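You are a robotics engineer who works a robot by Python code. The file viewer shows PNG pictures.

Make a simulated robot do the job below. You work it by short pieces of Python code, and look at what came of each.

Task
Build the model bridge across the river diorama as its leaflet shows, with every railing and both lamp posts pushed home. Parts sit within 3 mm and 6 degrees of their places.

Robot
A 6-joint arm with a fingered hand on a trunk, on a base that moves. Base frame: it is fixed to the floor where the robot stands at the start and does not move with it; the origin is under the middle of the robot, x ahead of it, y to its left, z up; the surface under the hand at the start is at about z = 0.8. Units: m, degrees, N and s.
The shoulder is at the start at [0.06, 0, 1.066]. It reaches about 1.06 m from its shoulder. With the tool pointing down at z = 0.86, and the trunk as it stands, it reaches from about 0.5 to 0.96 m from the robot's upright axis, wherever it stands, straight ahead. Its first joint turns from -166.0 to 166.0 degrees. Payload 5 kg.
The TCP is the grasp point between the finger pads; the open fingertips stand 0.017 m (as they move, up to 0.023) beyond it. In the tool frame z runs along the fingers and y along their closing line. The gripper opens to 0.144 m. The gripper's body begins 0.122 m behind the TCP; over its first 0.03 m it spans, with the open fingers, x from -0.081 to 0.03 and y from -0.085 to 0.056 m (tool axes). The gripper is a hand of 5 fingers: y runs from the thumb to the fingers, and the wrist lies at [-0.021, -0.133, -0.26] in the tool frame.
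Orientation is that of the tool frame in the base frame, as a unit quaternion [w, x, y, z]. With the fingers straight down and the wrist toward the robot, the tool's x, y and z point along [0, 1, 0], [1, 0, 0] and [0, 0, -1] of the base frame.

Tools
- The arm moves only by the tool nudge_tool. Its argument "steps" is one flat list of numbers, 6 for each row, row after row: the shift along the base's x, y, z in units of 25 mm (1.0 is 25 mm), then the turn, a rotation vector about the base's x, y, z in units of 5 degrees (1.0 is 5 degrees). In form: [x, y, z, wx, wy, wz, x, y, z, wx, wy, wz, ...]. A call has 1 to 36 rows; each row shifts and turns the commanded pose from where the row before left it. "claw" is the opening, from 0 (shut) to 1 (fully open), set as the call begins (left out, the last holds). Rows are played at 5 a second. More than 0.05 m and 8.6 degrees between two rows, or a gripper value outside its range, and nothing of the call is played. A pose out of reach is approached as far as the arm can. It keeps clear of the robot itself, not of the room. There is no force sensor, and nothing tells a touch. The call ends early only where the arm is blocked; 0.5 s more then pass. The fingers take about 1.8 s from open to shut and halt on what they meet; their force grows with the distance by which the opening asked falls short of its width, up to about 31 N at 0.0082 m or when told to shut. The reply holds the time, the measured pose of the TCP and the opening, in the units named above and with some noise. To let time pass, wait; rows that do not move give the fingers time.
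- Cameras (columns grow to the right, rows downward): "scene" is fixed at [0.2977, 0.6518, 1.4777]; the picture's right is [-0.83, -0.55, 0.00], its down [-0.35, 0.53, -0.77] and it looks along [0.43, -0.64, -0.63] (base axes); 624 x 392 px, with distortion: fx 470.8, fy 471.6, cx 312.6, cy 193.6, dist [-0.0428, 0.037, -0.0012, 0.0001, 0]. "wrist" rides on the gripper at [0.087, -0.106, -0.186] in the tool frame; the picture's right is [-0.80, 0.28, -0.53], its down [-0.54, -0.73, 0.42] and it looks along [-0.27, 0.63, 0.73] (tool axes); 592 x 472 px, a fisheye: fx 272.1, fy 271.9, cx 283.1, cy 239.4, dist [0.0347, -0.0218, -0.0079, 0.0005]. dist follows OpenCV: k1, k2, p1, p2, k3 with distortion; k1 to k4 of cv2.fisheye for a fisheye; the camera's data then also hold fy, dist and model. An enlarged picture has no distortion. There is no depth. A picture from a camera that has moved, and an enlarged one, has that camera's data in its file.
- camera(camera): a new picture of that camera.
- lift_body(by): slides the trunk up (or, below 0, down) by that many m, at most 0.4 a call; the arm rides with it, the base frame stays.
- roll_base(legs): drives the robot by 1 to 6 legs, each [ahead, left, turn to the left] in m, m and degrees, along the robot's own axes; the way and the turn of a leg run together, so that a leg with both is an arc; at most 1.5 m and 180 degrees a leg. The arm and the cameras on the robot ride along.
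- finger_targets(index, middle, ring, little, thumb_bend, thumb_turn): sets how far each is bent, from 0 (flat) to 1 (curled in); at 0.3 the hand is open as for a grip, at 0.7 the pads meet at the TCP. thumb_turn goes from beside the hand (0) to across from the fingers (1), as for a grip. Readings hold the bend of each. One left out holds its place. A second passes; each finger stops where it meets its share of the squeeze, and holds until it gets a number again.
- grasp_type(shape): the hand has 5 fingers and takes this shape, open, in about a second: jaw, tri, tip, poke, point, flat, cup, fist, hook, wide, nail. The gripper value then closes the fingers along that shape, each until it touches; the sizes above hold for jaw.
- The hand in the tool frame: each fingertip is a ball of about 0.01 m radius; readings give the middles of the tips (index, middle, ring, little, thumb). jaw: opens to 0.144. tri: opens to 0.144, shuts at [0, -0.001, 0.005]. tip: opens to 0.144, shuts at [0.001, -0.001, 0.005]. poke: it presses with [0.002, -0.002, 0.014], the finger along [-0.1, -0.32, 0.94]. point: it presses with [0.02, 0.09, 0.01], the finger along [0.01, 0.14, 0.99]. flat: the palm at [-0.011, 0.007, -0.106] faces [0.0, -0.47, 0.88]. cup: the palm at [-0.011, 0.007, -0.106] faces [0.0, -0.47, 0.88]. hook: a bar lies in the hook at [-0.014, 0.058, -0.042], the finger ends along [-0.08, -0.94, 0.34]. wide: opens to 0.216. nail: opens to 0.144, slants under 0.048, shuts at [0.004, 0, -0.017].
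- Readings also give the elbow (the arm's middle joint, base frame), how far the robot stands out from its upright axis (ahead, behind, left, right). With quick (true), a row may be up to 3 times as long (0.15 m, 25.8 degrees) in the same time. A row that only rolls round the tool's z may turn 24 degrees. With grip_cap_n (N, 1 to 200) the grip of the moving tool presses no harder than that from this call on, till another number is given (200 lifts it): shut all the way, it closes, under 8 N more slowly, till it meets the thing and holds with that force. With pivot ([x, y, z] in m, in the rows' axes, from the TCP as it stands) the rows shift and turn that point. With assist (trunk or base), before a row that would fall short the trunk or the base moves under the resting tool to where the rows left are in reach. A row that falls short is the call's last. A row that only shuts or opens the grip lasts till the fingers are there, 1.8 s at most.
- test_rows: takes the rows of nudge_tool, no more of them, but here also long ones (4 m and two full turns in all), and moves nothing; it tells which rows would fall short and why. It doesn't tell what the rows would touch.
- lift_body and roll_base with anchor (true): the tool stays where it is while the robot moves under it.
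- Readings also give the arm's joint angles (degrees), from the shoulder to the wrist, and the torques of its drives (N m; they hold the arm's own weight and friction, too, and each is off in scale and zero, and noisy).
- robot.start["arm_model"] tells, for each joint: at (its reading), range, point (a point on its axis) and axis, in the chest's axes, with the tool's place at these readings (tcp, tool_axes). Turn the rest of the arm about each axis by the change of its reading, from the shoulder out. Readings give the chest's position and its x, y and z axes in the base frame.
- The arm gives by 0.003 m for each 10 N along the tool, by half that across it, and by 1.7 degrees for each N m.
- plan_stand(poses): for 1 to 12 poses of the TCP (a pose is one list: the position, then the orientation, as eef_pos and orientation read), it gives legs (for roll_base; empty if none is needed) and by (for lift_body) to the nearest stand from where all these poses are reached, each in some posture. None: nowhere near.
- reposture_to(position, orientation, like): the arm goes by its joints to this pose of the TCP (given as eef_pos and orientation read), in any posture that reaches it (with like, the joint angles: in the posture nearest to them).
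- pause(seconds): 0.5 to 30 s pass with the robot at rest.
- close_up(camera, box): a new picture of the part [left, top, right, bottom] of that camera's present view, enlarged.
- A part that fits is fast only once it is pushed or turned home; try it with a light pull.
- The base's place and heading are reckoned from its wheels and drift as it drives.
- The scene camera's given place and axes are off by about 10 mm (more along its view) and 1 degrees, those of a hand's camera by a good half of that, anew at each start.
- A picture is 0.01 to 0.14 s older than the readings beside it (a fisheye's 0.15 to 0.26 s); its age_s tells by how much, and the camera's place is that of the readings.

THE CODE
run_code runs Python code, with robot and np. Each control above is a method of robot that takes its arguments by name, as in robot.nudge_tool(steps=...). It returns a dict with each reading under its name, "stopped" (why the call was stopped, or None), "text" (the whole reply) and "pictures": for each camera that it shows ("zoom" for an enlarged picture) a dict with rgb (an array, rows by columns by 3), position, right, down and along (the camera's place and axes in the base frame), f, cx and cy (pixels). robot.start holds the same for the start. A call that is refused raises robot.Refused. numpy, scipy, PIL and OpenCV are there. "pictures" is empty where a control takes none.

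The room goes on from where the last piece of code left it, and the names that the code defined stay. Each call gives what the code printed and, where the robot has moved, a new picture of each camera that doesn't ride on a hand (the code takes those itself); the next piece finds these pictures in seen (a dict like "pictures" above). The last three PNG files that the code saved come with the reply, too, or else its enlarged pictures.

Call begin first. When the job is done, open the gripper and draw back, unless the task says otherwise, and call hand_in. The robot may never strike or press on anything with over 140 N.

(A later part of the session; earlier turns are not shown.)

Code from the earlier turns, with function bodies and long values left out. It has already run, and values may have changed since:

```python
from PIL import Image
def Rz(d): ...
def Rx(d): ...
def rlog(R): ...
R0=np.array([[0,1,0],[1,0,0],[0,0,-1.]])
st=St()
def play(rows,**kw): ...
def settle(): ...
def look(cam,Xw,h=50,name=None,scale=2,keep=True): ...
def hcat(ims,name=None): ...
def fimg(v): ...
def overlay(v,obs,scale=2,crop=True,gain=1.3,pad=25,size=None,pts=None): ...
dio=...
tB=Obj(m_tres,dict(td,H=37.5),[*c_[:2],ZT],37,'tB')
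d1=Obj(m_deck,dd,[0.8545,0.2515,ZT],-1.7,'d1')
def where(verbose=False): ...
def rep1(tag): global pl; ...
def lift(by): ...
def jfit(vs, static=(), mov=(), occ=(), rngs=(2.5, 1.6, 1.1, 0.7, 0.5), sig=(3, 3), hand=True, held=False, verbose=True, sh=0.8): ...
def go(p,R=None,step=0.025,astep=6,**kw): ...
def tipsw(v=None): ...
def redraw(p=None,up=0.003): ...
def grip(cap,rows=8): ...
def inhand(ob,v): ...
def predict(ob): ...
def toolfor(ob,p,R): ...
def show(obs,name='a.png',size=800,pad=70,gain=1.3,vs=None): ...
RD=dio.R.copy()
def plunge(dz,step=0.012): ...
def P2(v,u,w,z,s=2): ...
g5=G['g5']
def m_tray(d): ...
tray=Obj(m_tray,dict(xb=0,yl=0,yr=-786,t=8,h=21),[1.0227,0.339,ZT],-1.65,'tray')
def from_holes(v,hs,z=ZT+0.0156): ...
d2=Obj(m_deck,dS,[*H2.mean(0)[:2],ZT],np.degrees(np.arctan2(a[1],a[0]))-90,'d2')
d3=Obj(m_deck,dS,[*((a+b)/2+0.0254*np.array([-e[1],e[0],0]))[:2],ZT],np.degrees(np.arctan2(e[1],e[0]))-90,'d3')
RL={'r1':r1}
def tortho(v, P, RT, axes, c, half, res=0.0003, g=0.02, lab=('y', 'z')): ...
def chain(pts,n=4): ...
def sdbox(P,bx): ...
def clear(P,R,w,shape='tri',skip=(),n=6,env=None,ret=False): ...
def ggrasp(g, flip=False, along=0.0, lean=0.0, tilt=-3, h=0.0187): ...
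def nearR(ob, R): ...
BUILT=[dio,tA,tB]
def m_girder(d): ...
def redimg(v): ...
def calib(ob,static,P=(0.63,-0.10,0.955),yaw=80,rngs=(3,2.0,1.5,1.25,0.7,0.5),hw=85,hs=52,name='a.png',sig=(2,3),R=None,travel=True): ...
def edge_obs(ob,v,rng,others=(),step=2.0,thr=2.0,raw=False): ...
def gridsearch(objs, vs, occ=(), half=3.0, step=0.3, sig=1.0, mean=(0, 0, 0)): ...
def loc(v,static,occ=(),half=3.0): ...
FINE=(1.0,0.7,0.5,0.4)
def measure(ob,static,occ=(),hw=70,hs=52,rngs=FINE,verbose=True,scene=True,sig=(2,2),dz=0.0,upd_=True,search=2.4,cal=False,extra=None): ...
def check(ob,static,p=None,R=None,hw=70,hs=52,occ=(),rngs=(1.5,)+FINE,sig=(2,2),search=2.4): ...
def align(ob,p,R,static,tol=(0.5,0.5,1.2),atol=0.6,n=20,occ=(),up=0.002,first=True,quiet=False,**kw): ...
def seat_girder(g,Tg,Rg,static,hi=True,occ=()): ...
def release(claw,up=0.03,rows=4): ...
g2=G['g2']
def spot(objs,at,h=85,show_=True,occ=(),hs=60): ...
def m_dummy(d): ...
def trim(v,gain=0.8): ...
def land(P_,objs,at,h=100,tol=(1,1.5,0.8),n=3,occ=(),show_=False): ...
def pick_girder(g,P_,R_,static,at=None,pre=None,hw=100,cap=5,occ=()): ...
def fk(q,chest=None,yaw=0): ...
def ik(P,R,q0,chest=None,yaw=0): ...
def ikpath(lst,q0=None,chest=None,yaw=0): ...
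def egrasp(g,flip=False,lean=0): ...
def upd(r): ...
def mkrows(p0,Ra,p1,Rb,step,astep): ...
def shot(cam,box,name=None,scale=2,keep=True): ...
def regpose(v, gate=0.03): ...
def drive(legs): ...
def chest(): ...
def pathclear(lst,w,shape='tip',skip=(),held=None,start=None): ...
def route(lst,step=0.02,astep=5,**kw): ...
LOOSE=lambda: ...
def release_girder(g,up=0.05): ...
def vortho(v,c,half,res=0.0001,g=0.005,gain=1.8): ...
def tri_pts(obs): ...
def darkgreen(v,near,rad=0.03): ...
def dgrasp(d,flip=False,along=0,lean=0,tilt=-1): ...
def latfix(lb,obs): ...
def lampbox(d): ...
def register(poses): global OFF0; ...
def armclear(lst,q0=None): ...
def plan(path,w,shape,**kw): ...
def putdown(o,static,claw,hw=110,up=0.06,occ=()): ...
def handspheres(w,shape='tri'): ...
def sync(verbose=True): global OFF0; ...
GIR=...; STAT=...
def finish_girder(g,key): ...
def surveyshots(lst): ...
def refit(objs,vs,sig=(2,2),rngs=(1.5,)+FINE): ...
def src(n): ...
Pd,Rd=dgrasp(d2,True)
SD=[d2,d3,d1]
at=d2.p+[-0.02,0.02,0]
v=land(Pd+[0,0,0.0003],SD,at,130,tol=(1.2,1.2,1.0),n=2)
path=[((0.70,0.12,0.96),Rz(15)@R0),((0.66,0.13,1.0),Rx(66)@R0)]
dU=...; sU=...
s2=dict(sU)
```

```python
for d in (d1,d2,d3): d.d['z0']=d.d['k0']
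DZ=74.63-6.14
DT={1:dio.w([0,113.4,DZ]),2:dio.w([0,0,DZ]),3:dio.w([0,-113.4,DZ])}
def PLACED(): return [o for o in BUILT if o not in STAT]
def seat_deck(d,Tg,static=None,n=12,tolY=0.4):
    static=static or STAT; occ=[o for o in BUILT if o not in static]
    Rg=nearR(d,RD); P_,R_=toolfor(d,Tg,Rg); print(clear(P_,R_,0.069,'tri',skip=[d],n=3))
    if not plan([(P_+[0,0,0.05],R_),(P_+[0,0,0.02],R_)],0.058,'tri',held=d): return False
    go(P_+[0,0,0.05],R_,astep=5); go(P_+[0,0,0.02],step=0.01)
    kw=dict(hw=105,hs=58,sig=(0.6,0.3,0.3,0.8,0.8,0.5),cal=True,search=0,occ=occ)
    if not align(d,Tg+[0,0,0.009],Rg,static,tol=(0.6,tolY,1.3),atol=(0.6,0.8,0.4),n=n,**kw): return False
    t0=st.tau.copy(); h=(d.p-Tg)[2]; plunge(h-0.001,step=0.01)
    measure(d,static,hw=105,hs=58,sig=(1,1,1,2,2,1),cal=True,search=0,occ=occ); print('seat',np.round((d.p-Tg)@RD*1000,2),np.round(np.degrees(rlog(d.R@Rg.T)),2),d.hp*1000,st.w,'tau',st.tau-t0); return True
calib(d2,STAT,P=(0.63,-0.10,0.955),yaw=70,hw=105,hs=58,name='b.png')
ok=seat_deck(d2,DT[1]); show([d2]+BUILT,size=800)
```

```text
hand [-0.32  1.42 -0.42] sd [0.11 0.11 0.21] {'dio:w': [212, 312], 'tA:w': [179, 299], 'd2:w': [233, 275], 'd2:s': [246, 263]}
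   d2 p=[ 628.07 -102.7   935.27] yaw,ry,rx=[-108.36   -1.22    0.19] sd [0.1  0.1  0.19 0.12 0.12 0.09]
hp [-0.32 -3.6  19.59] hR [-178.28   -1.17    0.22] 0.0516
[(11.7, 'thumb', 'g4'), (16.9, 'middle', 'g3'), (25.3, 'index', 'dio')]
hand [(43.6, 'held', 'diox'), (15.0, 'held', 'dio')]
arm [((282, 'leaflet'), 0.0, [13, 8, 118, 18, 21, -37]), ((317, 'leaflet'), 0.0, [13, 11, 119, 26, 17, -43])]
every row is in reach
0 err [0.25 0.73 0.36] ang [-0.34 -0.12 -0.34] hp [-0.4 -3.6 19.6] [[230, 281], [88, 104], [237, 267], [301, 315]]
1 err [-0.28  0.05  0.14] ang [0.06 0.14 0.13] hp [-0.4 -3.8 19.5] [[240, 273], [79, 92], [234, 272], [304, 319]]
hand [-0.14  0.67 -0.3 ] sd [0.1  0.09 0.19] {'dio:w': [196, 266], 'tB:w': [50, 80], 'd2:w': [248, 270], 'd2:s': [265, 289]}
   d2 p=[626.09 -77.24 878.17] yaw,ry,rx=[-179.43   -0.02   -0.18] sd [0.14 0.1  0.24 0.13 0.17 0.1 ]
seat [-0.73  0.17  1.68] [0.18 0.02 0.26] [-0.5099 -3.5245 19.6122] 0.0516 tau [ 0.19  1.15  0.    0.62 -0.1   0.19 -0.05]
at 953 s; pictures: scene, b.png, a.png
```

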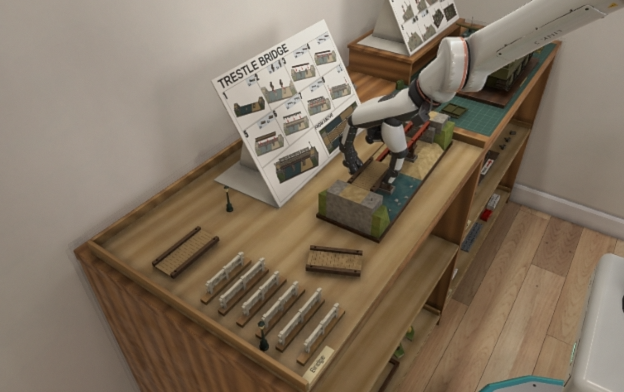

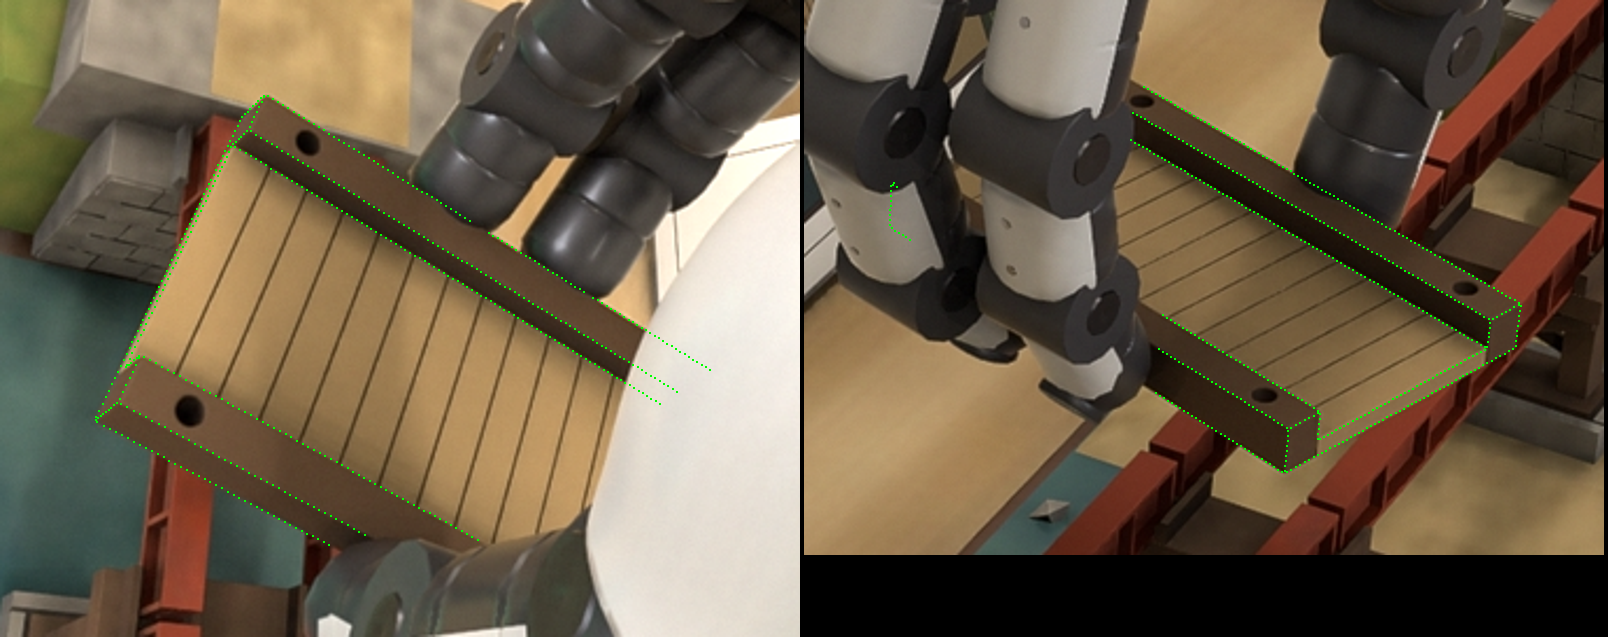

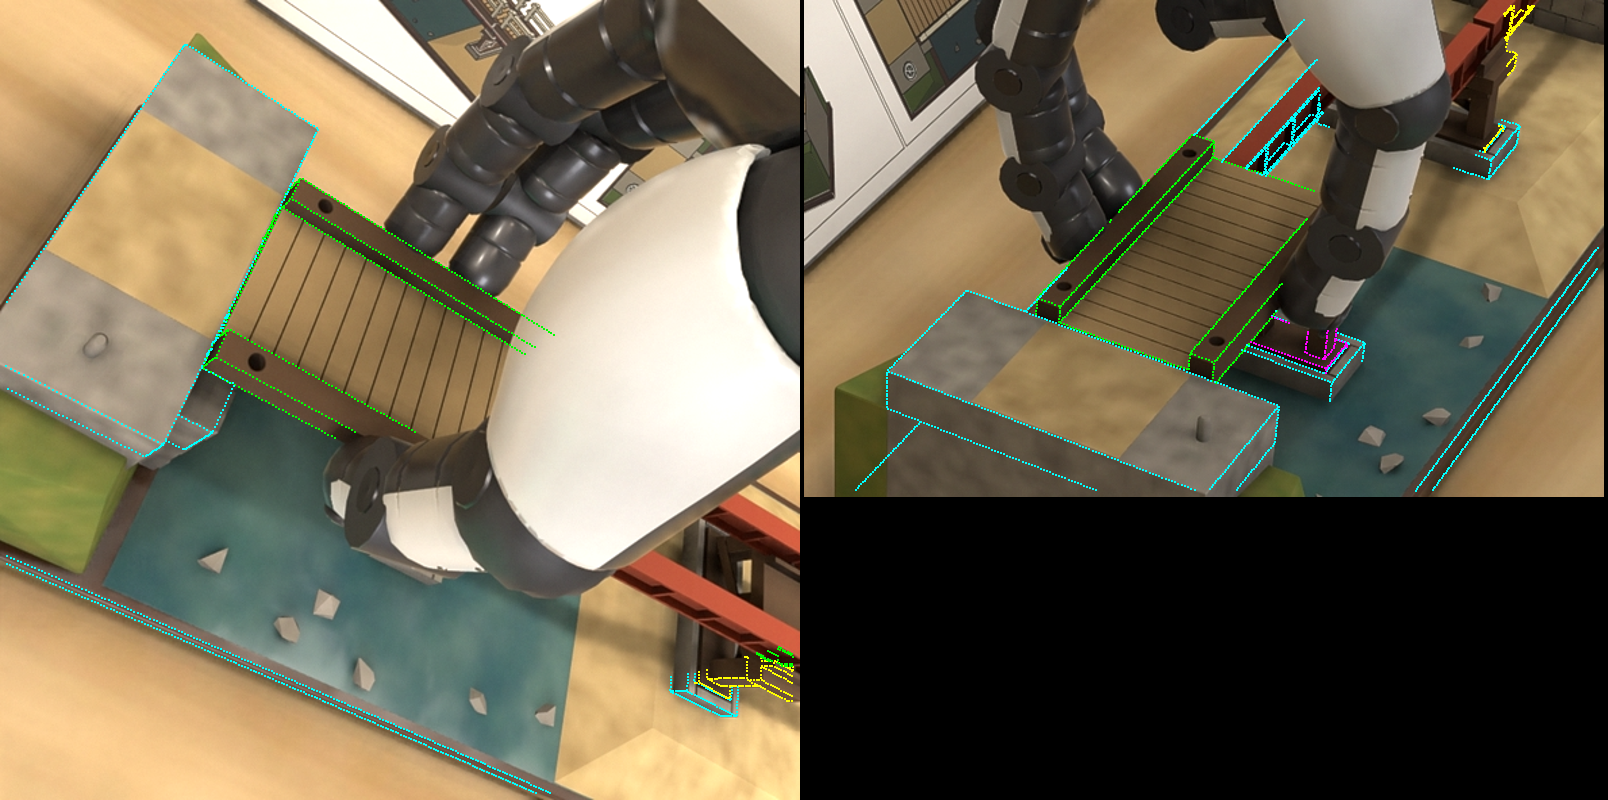

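```python
def release_deck(d,up=0.045):
    play([[0]*6]*3,claw=0.42); play([[0]*6]*3,claw=0.50); go(st.tp+[0,0,0.014],step=0.004); go(st.tp+[0,0,up-0.014],step=0.012); settle()
release_deck(d2)
Rg=nearR(d2,RD); check(d2,STAT,DT[1]+[0,0,0.001],Rg,hw=105,hs=58,sig=(2,2,2,1,1,1),search=2.0,occ=GIR()); show([d2]+BUILT,size=800)
print((d2.p-dio.p)@RD*1000)
```

```text
hand [ 1.12  0.62 -0.29] sd [0.13 0.09 0.22] {'dio:w': [258, 329], 'tB:w': [3, 6], 'd2:w': [258, 275], 'd2:s': [324, 339]}
   d2 p=[627.03 -76.75 878.2 ] yaw,ry,rx=[-179.81    0.06    0.24] sd [0.12 0.17 0.2  0.14 0.17 0.1 ]
off mm [0.21 0.66 0.71] deg [-0.24 -0.07 -0.13]
[  0.2091 114.0604  70.1961]
at 959 s; pictures: scene, a.png
```

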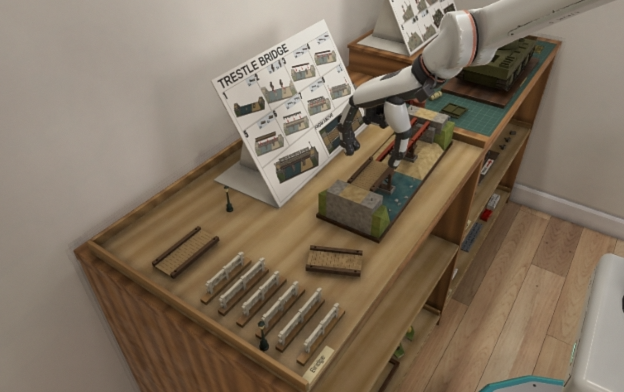

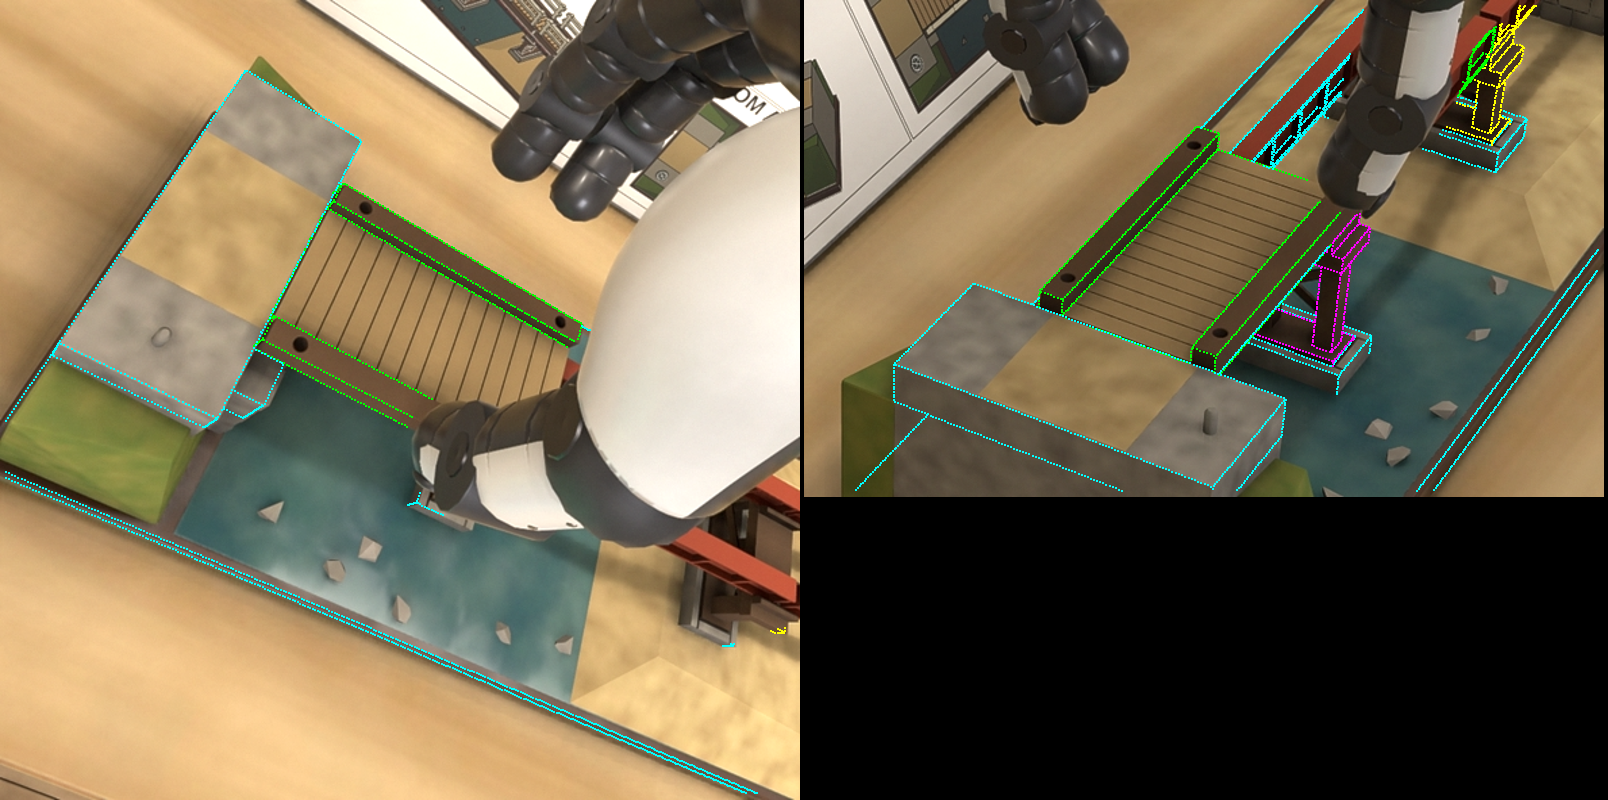

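```python
BUILT.append(d2); DZ=70.15
DT={1:dio.w([0,113.5,DZ]),2:dio.w([0,0,DZ]),3:dio.w([0,-113.4,DZ])}
Pd,Rd=dgrasp(d3,False); print(Pd,clear(Pd,Rd,0.069,'tri',skip=[d3],n=4))
path=[(st.tp+[0,0,0.04],st.tR),((0.60,0.10,0.97),Rz(-40)@R0),(Pd+[0,0,0.10],Rd),(Pd+[0,0,0.035],Rd)]
if plan(path+[(Pd,Rd)],0.072,'tri',skip=[d3]):
    route(path,step=0.02); settle(); print(st.w,st.tips[[0,1,4]])
    v=spot([d3,dio],d3.p+[0.02,0.0,0],130,True)
```

```text
[0.5983 0.1183 0.8265] [(0.6, 'nailT', 'table'), (19.2, 'middle', 'dio'), (19.2, 'middle', 'diox'), (26.5, 'thumb', 'r5')]
hand [(53.1, 'nailT', 'd2'), (64.4, 'nailT', 'diox'), (50.8, 'nailM', 'dio'), (22.6, 'middle', 'dio'), (18.5, 'middle', 'dio')]
arm [((350, 'leaflet'), 0.0, [13, 5, 115, 13, 27, -35]), ((354, 'leaflet'), 0.0, [-21, 8, 114, -60, 57, 74]), ((347, 'leaflet'), 0.0, [-26, 20, 104, -64, 77, 93]), ((317, 'leaflet'), 0.0, [-26, 26, 106, -65, 70, 101]), ((301, 'leaflet'), 0.0, [-26, 29, 107, -66, 66, 106])]
every row is in reach
0.0708 [[ 0.0125  0.0458  0.0063]
 [-0.0109  0.0467  0.0062]
 [ 0.0002 -0.047   0.0052]]
landed [ 0.06 -1.43  0.26] read [ 0.2 -1.1  0.3] sd [0.1  0.17 0.28] {'d3:w': [244, 295], 'dio:w': [103, 191]}
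at 967 s; pictures: scene, a.png
```

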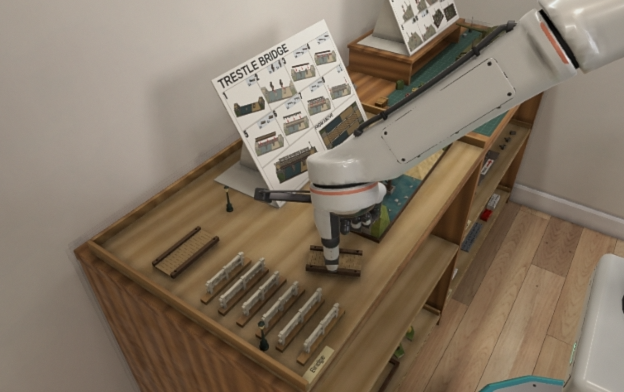

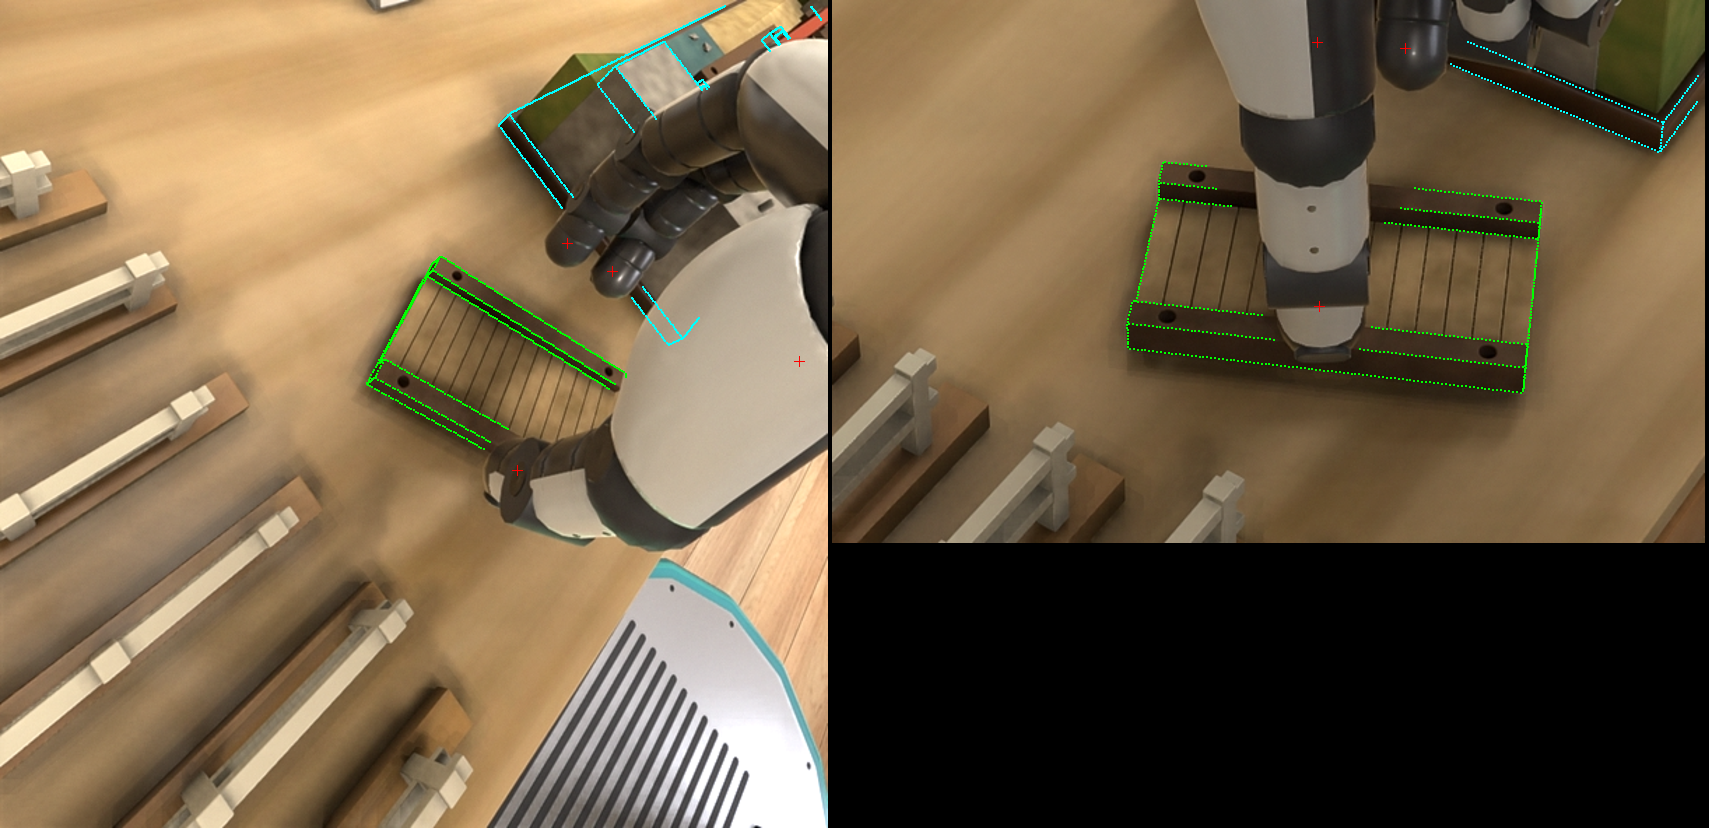

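```python
trim(v); at=d3.p+[0.02,0.0,0]; RLs=list(RL.values())
v=land(Pd+[0,0,0.0003],[d3,dio],at,130,tol=(1.2,1.2,1.0),n=2); inhand(d3,v); grip(6); measure(d3,[dio]+RLs,hw=130,hs=60,rngs=(1.5,)+FINE); print(d3.hp*1000)
go(st.tp+[0,0,0.015],step=0.005); go(st.tp+[0,0,0.11],step=0.015); settle()
path=[((0.62,0.0,0.975),Rz(0)@R0),((0.63,-0.2,0.965),Rz(70)@R0)]
if plan(path,0.058,'tri',held=d3):
    route(path); calib(d3,STAT,P=(0.63,-0.2,0.955),yaw=70,hw=105,hs=50,name='b.png')
```

```text
landed [0.78 0.99 0.27] read [-0.6 -0.1  0.9] sd [0.09 0.17 0.25] {'d3:w': [237, 290], 'dio:w': [100, 186]}
width 0.0529 tips [[0.0132, 0.0349, 0.0055], [-0.0123, 0.034, 0.0051], [0.0003, -0.0421, 0.004]]
hand [ 0.66  0.25 -0.07] sd [0.06 0.06 0.11] {'dio:w': [50, 118], 'r2:w': [32, 38], 'r3:w': [62, 79], 'r4:w': [84, 115], 'r5:w': [166, 174], 'r6:w': [42, 50], 'd3:w': [213, 271], 'd3:s': [248, 262]}
   d3 p=[597.98 122.25 807.94] yaw,ry,rx=[-68.11  -0.21   0.4 ] sd [0.12 0.23 0.34 0.15 0.23 0.2 ]
[-0.1491 -3.4253 18.9292]
hand [(52.8, 'held', 'diox'), (54.6, 'nailI', 'd2')]
arm [((352, 'leaflet'), 0.0, [3, 3, 118, -1, 25, -14]), ((269, 'leaflet'), 0.0, [32, 37, 73, 7, 98, -141])]
every row is in reach
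hand [ 0.11 -0.07  0.49] sd [0.11 0.1  0.21] {'dio:w': [240, 444], 'tA:w': [111, 189], 'tB:w': [165, 307], 'd3:w': [231, 267], 'd3:s': [242, 265]}
   d3 p=[ 629.48 -202.07  935.14] yaw,ry,rx=[67.35  0.8   0.78] sd [0.1  0.1  0.17 0.11 0.11 0.1 ]
hp [ 0.45 -3.81 18.71] hR [-2.35  0.98  0.97] 0.0525
at 984 s; pictures: scene, b.png
```

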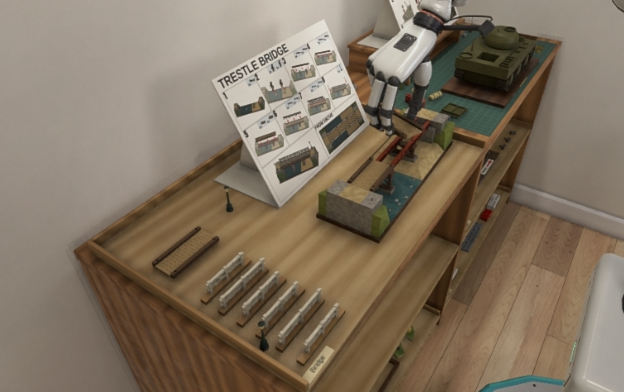

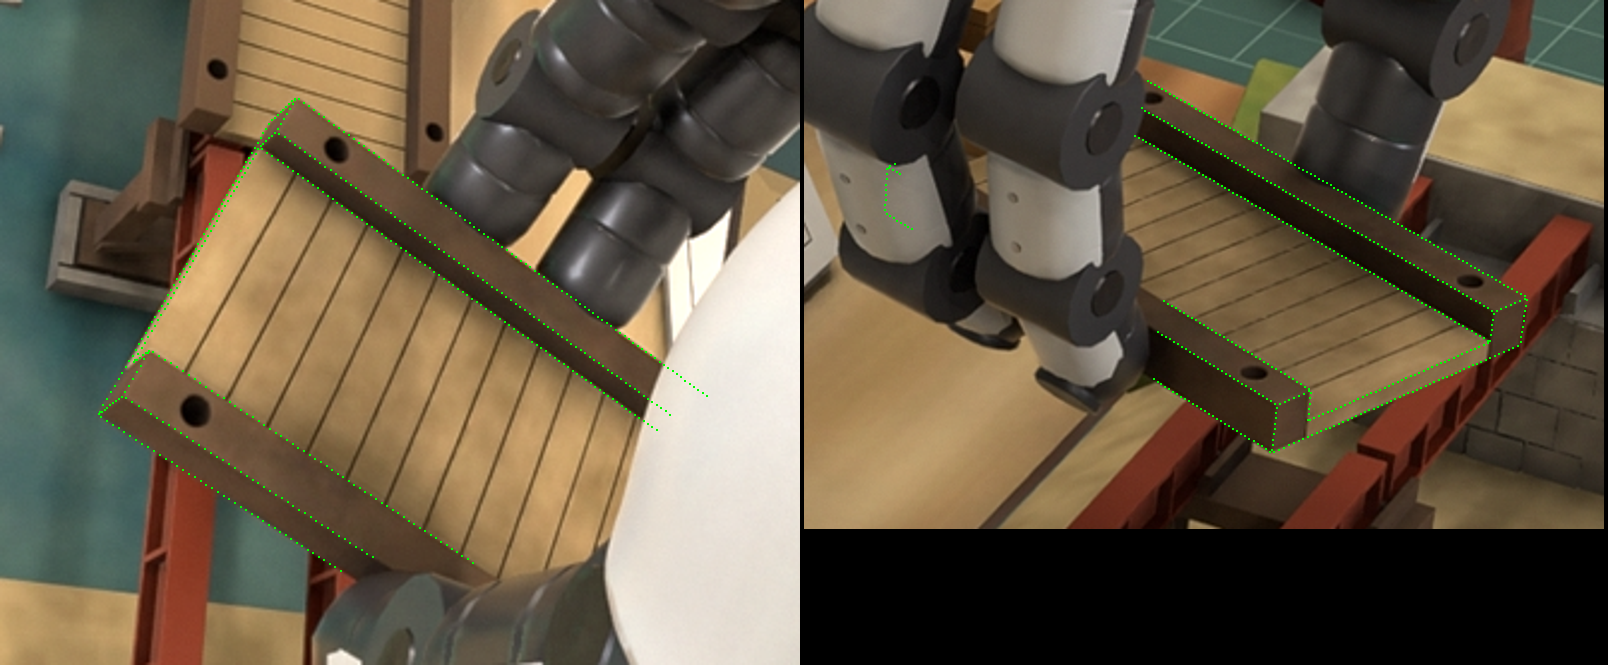

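```python
def seat_deck(d,Tg,static=None,n=12,tolY=0.4,hw=105):
    static=static or STAT; occ=[o for o in BUILT if o not in static]
    Rg=nearR(d,RD); P_,R_=toolfor(d,Tg,Rg); print(clear(P_,R_,0.069,'tri',skip=[d],n=3))
    if not plan([(P_+[0,0,0.05],R_),(P_+[0,0,0.02],R_)],0.058,'tri',held=d): return False
    go(P_+[0,0,0.05],R_,astep=5); go(P_+[0,0,0.022],step=0.01)
    kw=dict(hw=hw,hs=58,sig=(0.6,0.3,0.3,0.8,0.8,0.5),cal=True,search=0,occ=occ)
    if not align(d,Tg+[0,0,UPD],Rg,static,tol=(0.6,tolY,1.2),atol=(0.6,0.8,0.4),n=n,**kw): return False
    t0=st.tau.copy(); h=(d.p-Tg)[2]; plunge(h-0.0002,step=0.012)
    measure(d,static,hw=hw,hs=58,sig=(1,1,1,2,2,1),cal=True,search=0,occ=occ); print('seat',np.round((d.p-Tg)@RD*1000,2),np.round(np.degrees(rlog(d.R@Rg.T)),2),d.hp*1000,st.w,'tau',st.tau-t0); return True
UPD=0.0085
ok=seat_deck(d3,DT[3]); show([d3]+BUILT,size=800)
```

```text
[(11.7, 'thumb', 'g6'), (16.7, 'index', 'g1'), (26.6, 'nailM', 'dio')]
hand [(45.0, 'held', 'diox'), (16.6, 'held', 'dio')]
arm [((277, 'leaflet'), 0.0, [37, 22, 98, 30, 41, -80]), ((315, 'leaflet'), 0.0, [37, 25, 99, 35, 38, -83])]
every row is in reach
0 err [-0.87  1.66 -1.3 ] ang [-1.59  0.24  0.63] hp [ 0.  -4.  18.7] [[182, 225], [154, 203], [201, 273], [312, 328]]
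1 err [ 0.47  0.28 -0.5 ] ang [-0.46  0.34 -0.1 ] hp [ 0.1 -3.9 18.8] [[166, 225], [151, 211], [205, 268], [297, 326]]
hand [-0.16  0.72 -0.36] sd [0.11 0.08 0.21] {'dio:w': [201, 225], 'tB:w': [120, 204], 'd3:w': [230, 270], 'd3:s': [290, 326]}
   d3 p=[ 628.17 -304.03  877.8 ] yaw,ry,rx=[-0.59  0.14 -0.06] sd [0.13 0.11 0.23 0.11 0.16 0.1 ]
seat [ 0.1   0.18 -0.35] [-0.06  0.14 -0.9 ] [ 0.1626 -3.5492 19.6271] 0.0518 tau [-0.23  0.45 -0.1   0.   -0.11  0.05  0.01]
at 992 s; pictures: scene, a.png
```

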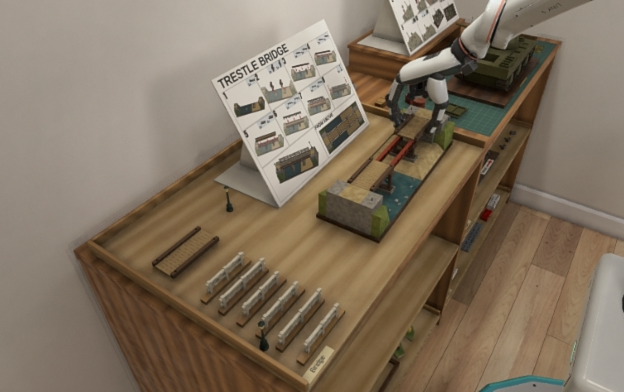

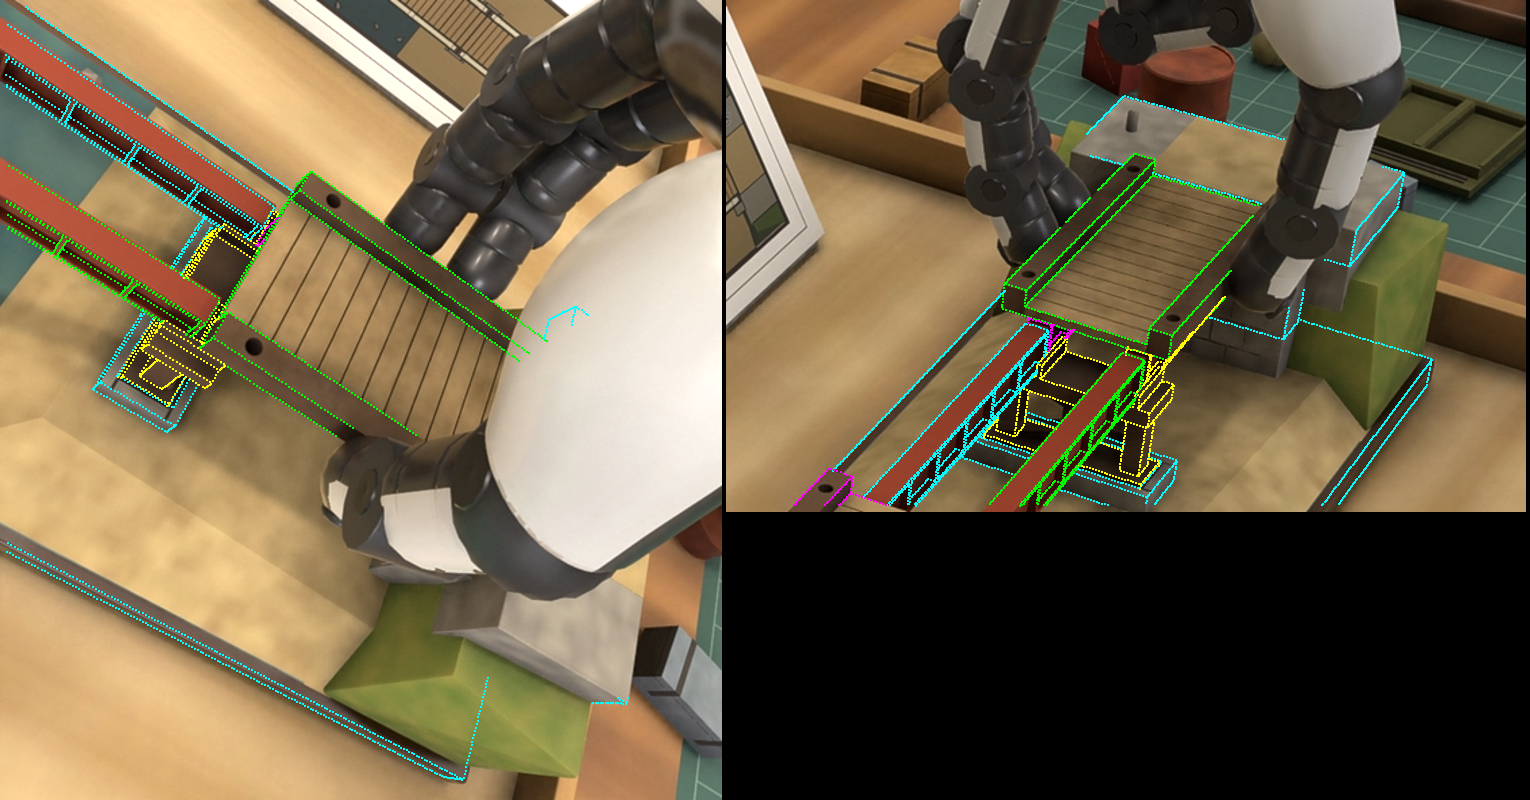

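```python
release_deck(d3); Rg=nearR(d3,RD); check(d3,STAT,DT[3],Rg,hw=105,hs=58,sig=(2,2,2,1,1,1),search=2.0,occ=GIR()); show([d3]+BUILT,'b.png',size=700)
print((d3.p-dio.p)@RD*1000); BUILT.append(d3)
Pd,Rd=dgrasp(d1,False); print(Pd,clear(Pd,Rd,0.072,'tri',skip=[d1],n=4))
path=[(st.tp+[0,0,0.04],st.tR),((0.66,-0.05,0.98),Rz(10)@R0),((0.74,0.22,0.98),Rz(0)@R0),(Pd+[0,0,0.12],Rd),(Pd+[0,0,0.035],Rd)]
if plan(path+[(Pd,Rd)],0.072,'tri',skip=[d1]):
    route(path,step=0.025); settle(); print(st.w,st.tips[[0,1,4]])
    v=spot([d1,tray,RL['r1']],d1.p+[-0.02,0.02,0],130,True)
```

```text
hand [0.83 1.03 0.9 ] sd [0.12 0.12 0.22] {'dio:w': [184, 262], 'tA:w': [0, 3], 'tB:w': [60, 199], 'd3:w': [277, 303], 'd3:s': [380, 400]}
   d3 p=[ 628.94 -303.74  877.84] yaw,ry,rx=[ 0.11 -0.09 -0.04] sd [0.08 0.14 0.13 0.11 0.14 0.08]
off mm [ 0.87  0.47 -0.31] deg [-0.04 -0.09 -0.2 ]
[   0.8682 -112.9361   69.8354]
[0.8542 0.252  0.8265] [(0.6, 'nailT', 'table'), (38.9, 'thumb', 'r1'), (69.3, 'little', 'lamp1'), (70.2, 'index', 'tray')]
hand [(54.2, 'nailT', 'd3'), (69.4, 'nailT', 'd2'), (69.9, 'nailT', 'd2'), (95.6, 'nailT', 'r1'), (49.2, 'thumb', 'r1'), (38.9, 'thumb', 'r1')]
arm [((347, 'leaflet'), 0.0, [37, 21, 95, 26, 47, -76]), ((316, 'leaflet'), 0.0, [11, 11, 108, 19, 33, -50]), ((278, 'leaflet'), 0.0, [-20, 26, 87, -32, 39, 25]), ((216, 'leaflet'), 0.0, [-20, 48, 56, -32, 48, 20]), ((188, 'leaflet'), 0.0, [-20, 53, 61, -34, 38, 28]), ((177, 'leaflet'), 0.0, [-20, 55, 62, -35, 35, 32])]
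every row is in reach
0.0714 [[ 0.0116  0.0456  0.0046]
 [-0.0119  0.0457  0.0053]
 [-0.0004 -0.0479  0.0035]]
landed [-0.61  1.45 -2.34] read [-1.3  1.3 -2.3] sd [0.04 0.05 0.13] {'d1:w': [289, 331], 'tray:w': [481, 524], 'r1:w': [222, 286]}
at 1009 s; pictures: scene, b.png, a.png
```

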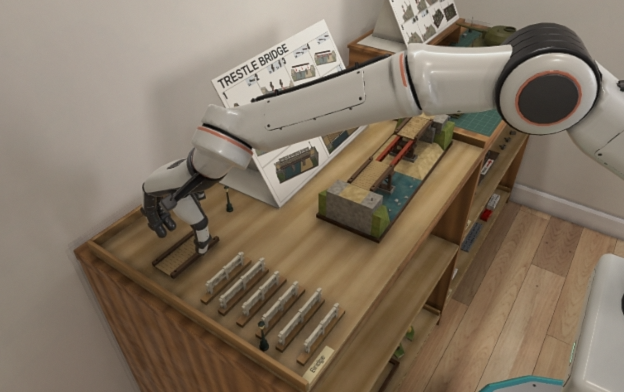

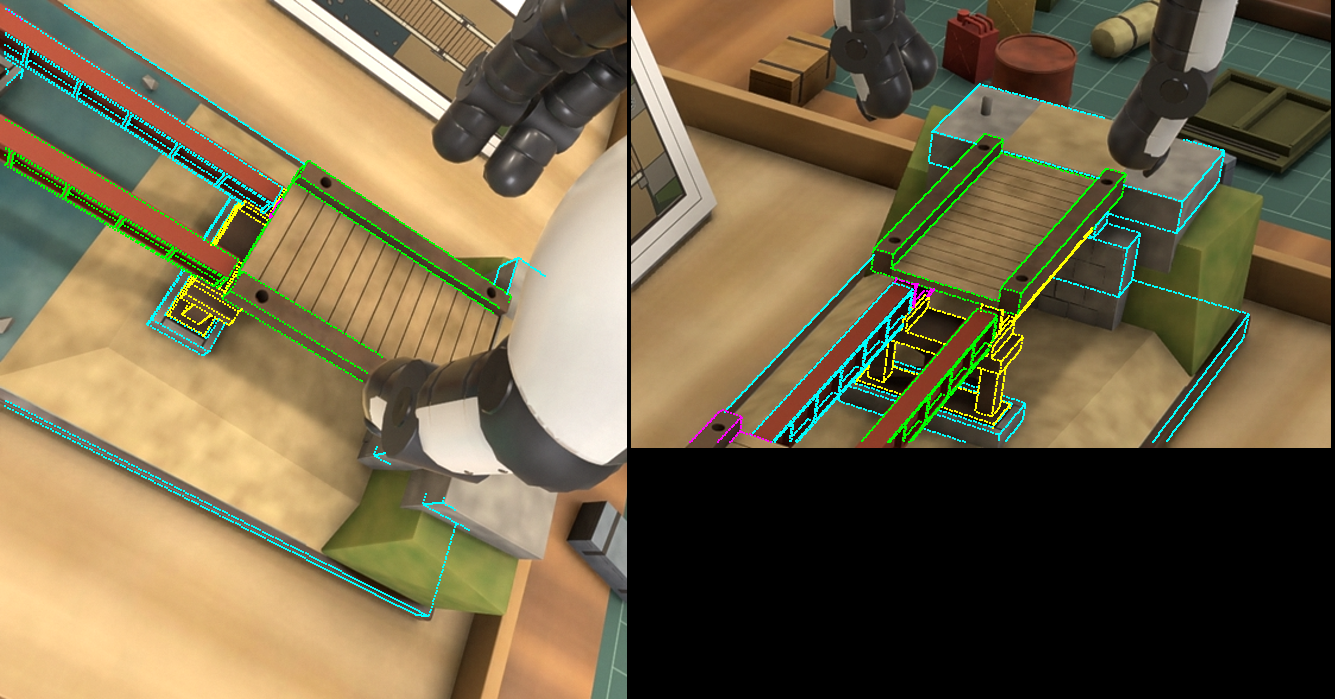

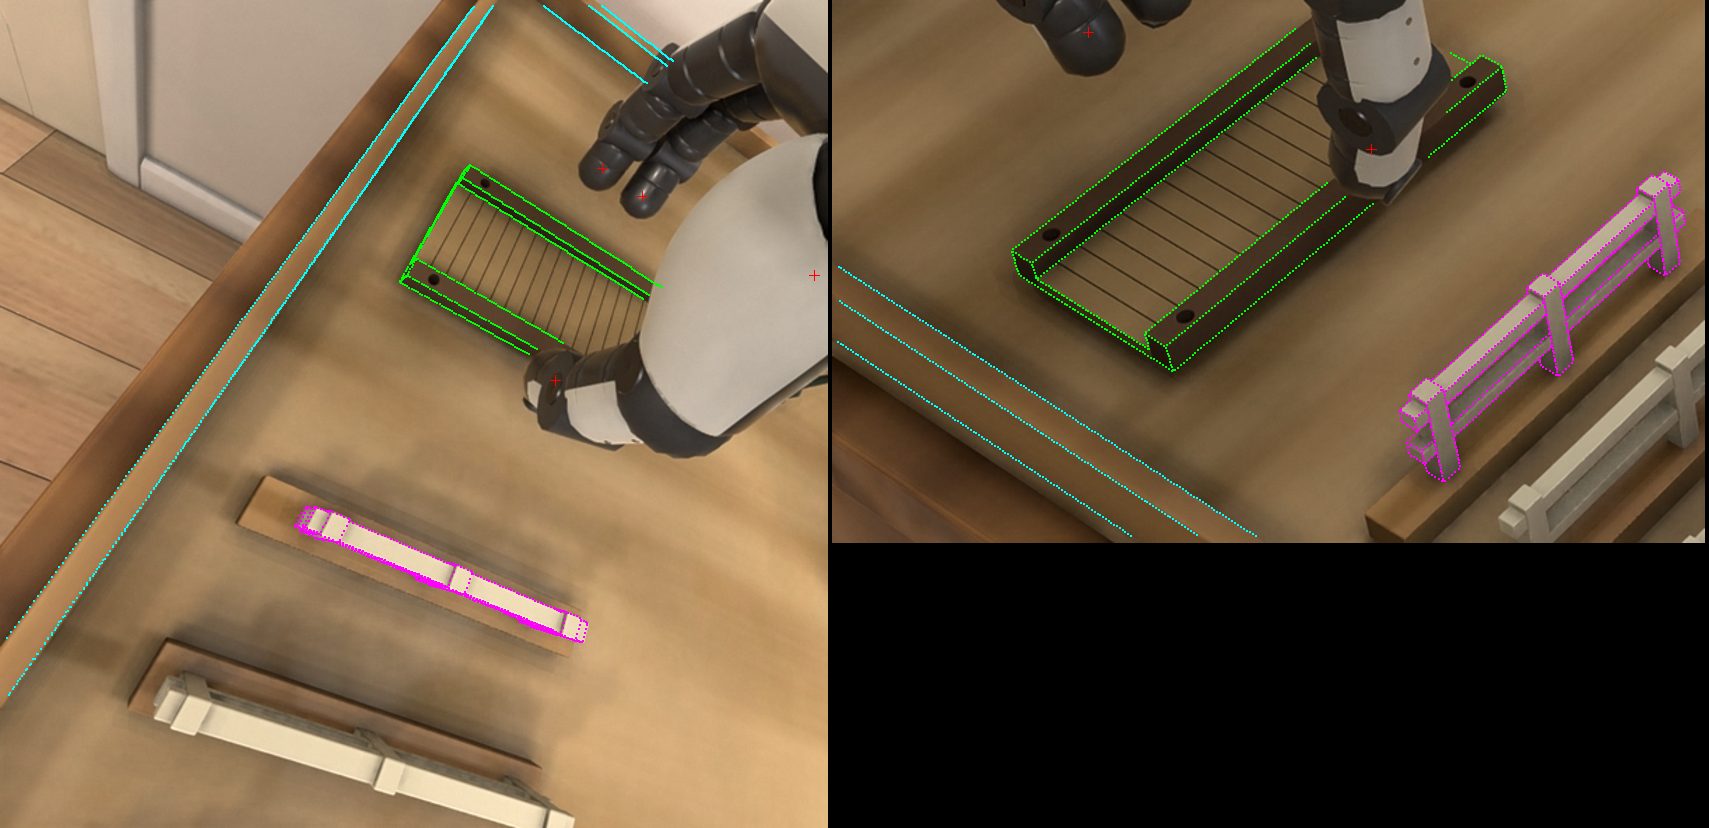

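```python
trim(v); at=d1.p+[-0.02,0.02,0]; S1=[tray,RL['r1'],RL['r2']]
v=land(Pd+[-0.001,0,0.0003],[d1]+S1,at,130,tol=(1.2,1.2,1.0),n=2); inhand(d1,v); grip(6); measure(d1,S1,hw=130,hs=60,rngs=(1.5,)+FINE); print(d1.hp*1000)
go(st.tp+[0,0,0.015],step=0.005); go(st.tp+[0,0,0.12],step=0.015); settle()
path=[((0.70,0.18,0.98),Rz(20)@R0),((0.63,-0.12,0.975),Rz(70)@R0)]
if plan(path,0.058,'tri',held=d1):
    route(path); sync(); calib(d1,STAT+[d2],P=(0.63,-0.16,0.96),yaw=70,hw=115,hs=54,name='b.png')
```

```text
landed [-0.15 -0.66  0.44] read [ 0.2 -0.7 -0.6] sd [0.03 0.04 0.09] {'d1:w': [284, 339], 'tray:w': [356, 434], 'r1:w': [252, 298], 'r2:w': [80, 97]}
width 0.0552 tips [[0.0119, 0.0359, 0.006], [-0.0119, 0.0373, 0.0047], [0.0002, -0.0392, 0.0035]]
hand [ 1.09  0.05 -1.45] sd [0.04 0.04 0.16] {'tray:w': [379, 471], 'r1:w': [243, 298], 'd1:w': [256, 304], 'd1:s': [274, 305]}
   d1 p=[852.25 251.77 807.34] yaw,ry,rx=[-0.6  -0.1   0.11] sd [0.24 0.12 0.38 0.21 0.13 0.15]
[ 0.4701 -1.1927 19.9454]
hand [(102.3, 'held', 'lamp1'), (63.2, 'nailM', 'd2')]
arm [((233, 'leaflet'), 0.0, [-12, 19, 98, 3, 32, -24]), ((274, 'leaflet'), 0.0, [25, 30, 82, 12, 90, -134])]
every row is in reach
sync: cmd - my target [-0.1 -2.   0.4]
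hand [-0.38 -1.46 -0.24] sd [0.11 0.11 0.18] {'dio:w': [280, 474], 'tA:w': [23, 39], 'tB:w': [89, 309], 'd2:w': [151, 199], 'd1:w': [253, 299], 'd1:s': [287, 315]}
   d1 p=[ 628.7  -158.96  942.21] yaw,ry,rx=[70.51  1.    0.75] sd [0.1  0.09 0.14 0.1  0.1  0.09]
hp [ 0.85 -1.42 19.65] hR [0.73 0.98 0.8 ] 0.0558
at 1027 s; pictures: scene, b.png
```

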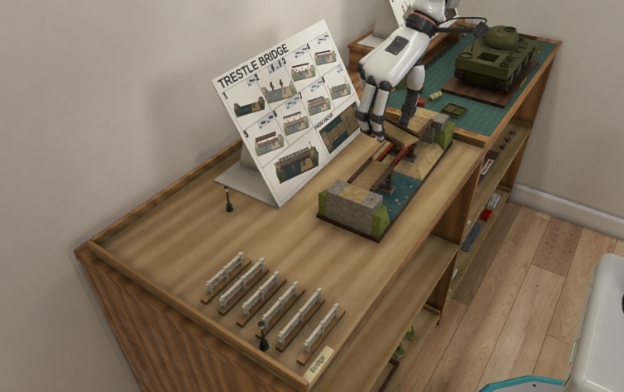

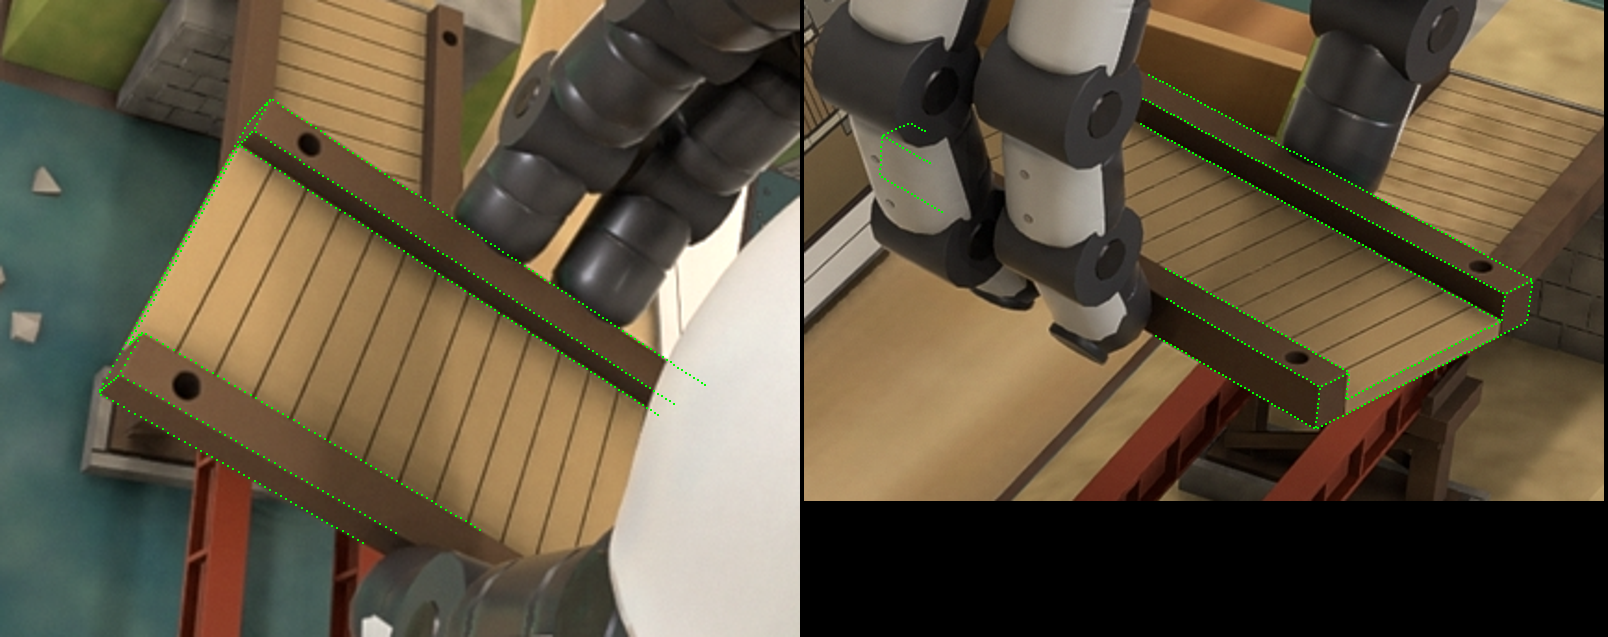

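```python
def remeasure(objs,at,hw=120,hs=60,occ=(),sig=(1.5,1),name='a.png',static=None):
    static=static or [dio]
    vs=[look('wrist',at,hw,keep=False),look('scene',at,hs,keep=False)]; oc=[o for o in BUILT if o not in static and o not in objs]+list(occ)
    loc(vs[0],static,oc+list(objs)); old=[(o.p.copy(),o.R.copy()) for o in objs]
    f=jfit(vs,static,objs,oc,(2,1.5)+FINE,sig=sig,verbose=False); print(f['q'])
    for k,(o,(p,R)) in enumerate(zip(objs,old)): print(o.name,'dio',np.round((o.p-dio.p)@RD*1000,2),'moved',np.round((o.p-p)@RD*1000,2),np.round(np.degrees(rlog(o.R@R.T)),2),'yaw',np.round(o.ypr(),2),'sd',np.round(f['sd'][6+6*k:9+6*k],2))
    st.vs=vs
    if name: show(list(objs)+static,name)
go((0.63,-0.20,0.975),Rz(35)@R0); settle(); predict(d1)
remeasure([tB,d2,d3,g2,g5],dio.w([0,-20,60]),150,75,occ=[d1])
```

```text
{'dio:w': [288, 630], 'tB:w': [47, 142], 'tB:s': [185, 234], 'd2:w': [227, 371], 'd2:s': [341, 369], 'd3:w': [186, 260], 'd3:s': [211, 229], 'g2:w': [12, 45], 'g2:s': [141, 266], 'g5:w': [74, 290], 'g5:s': [170, 271]}
tB dio [  0.34 -61.74  23.96] moved [ 0.6  -0.04  0.14] [-0.3   0.07 -0.02] yaw [-179.6    -0.11   -0.  ] sd [0.15 0.31 0.25]
d2 dio [  0.57 113.35  69.79] moved [ 0.36 -0.71 -0.4 ] [-0.14 -0.08 -0.14] yaw [-179.95    0.14    0.38] sd [0.14 0.27 0.23]
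d3 dio [   0.86 -112.51   70.11] moved [-0.01  0.43  0.28] [ 0.03 -0.05  0.09] yaw [ 0.2  -0.14 -0.01] sd [0.16 0.32 0.26]
g2 dio [16.98 -0.26 61.4 ] moved [ 0.48 -0.12  0.1 ] [-0.28 -0.14  0.17] yaw [ 0.46 -0.14 -0.28] sd [0.42 0.97 0.73]
g5 dio [-16.37  -0.66  61.39] moved [ 0.99 -0.73  0.09] [-0.36 -0.52  0.36] yaw [ 0.86 -0.52 -0.36] sd [0.2  0.38 0.42]
at 1029 s; pictures: scene, a.png
```

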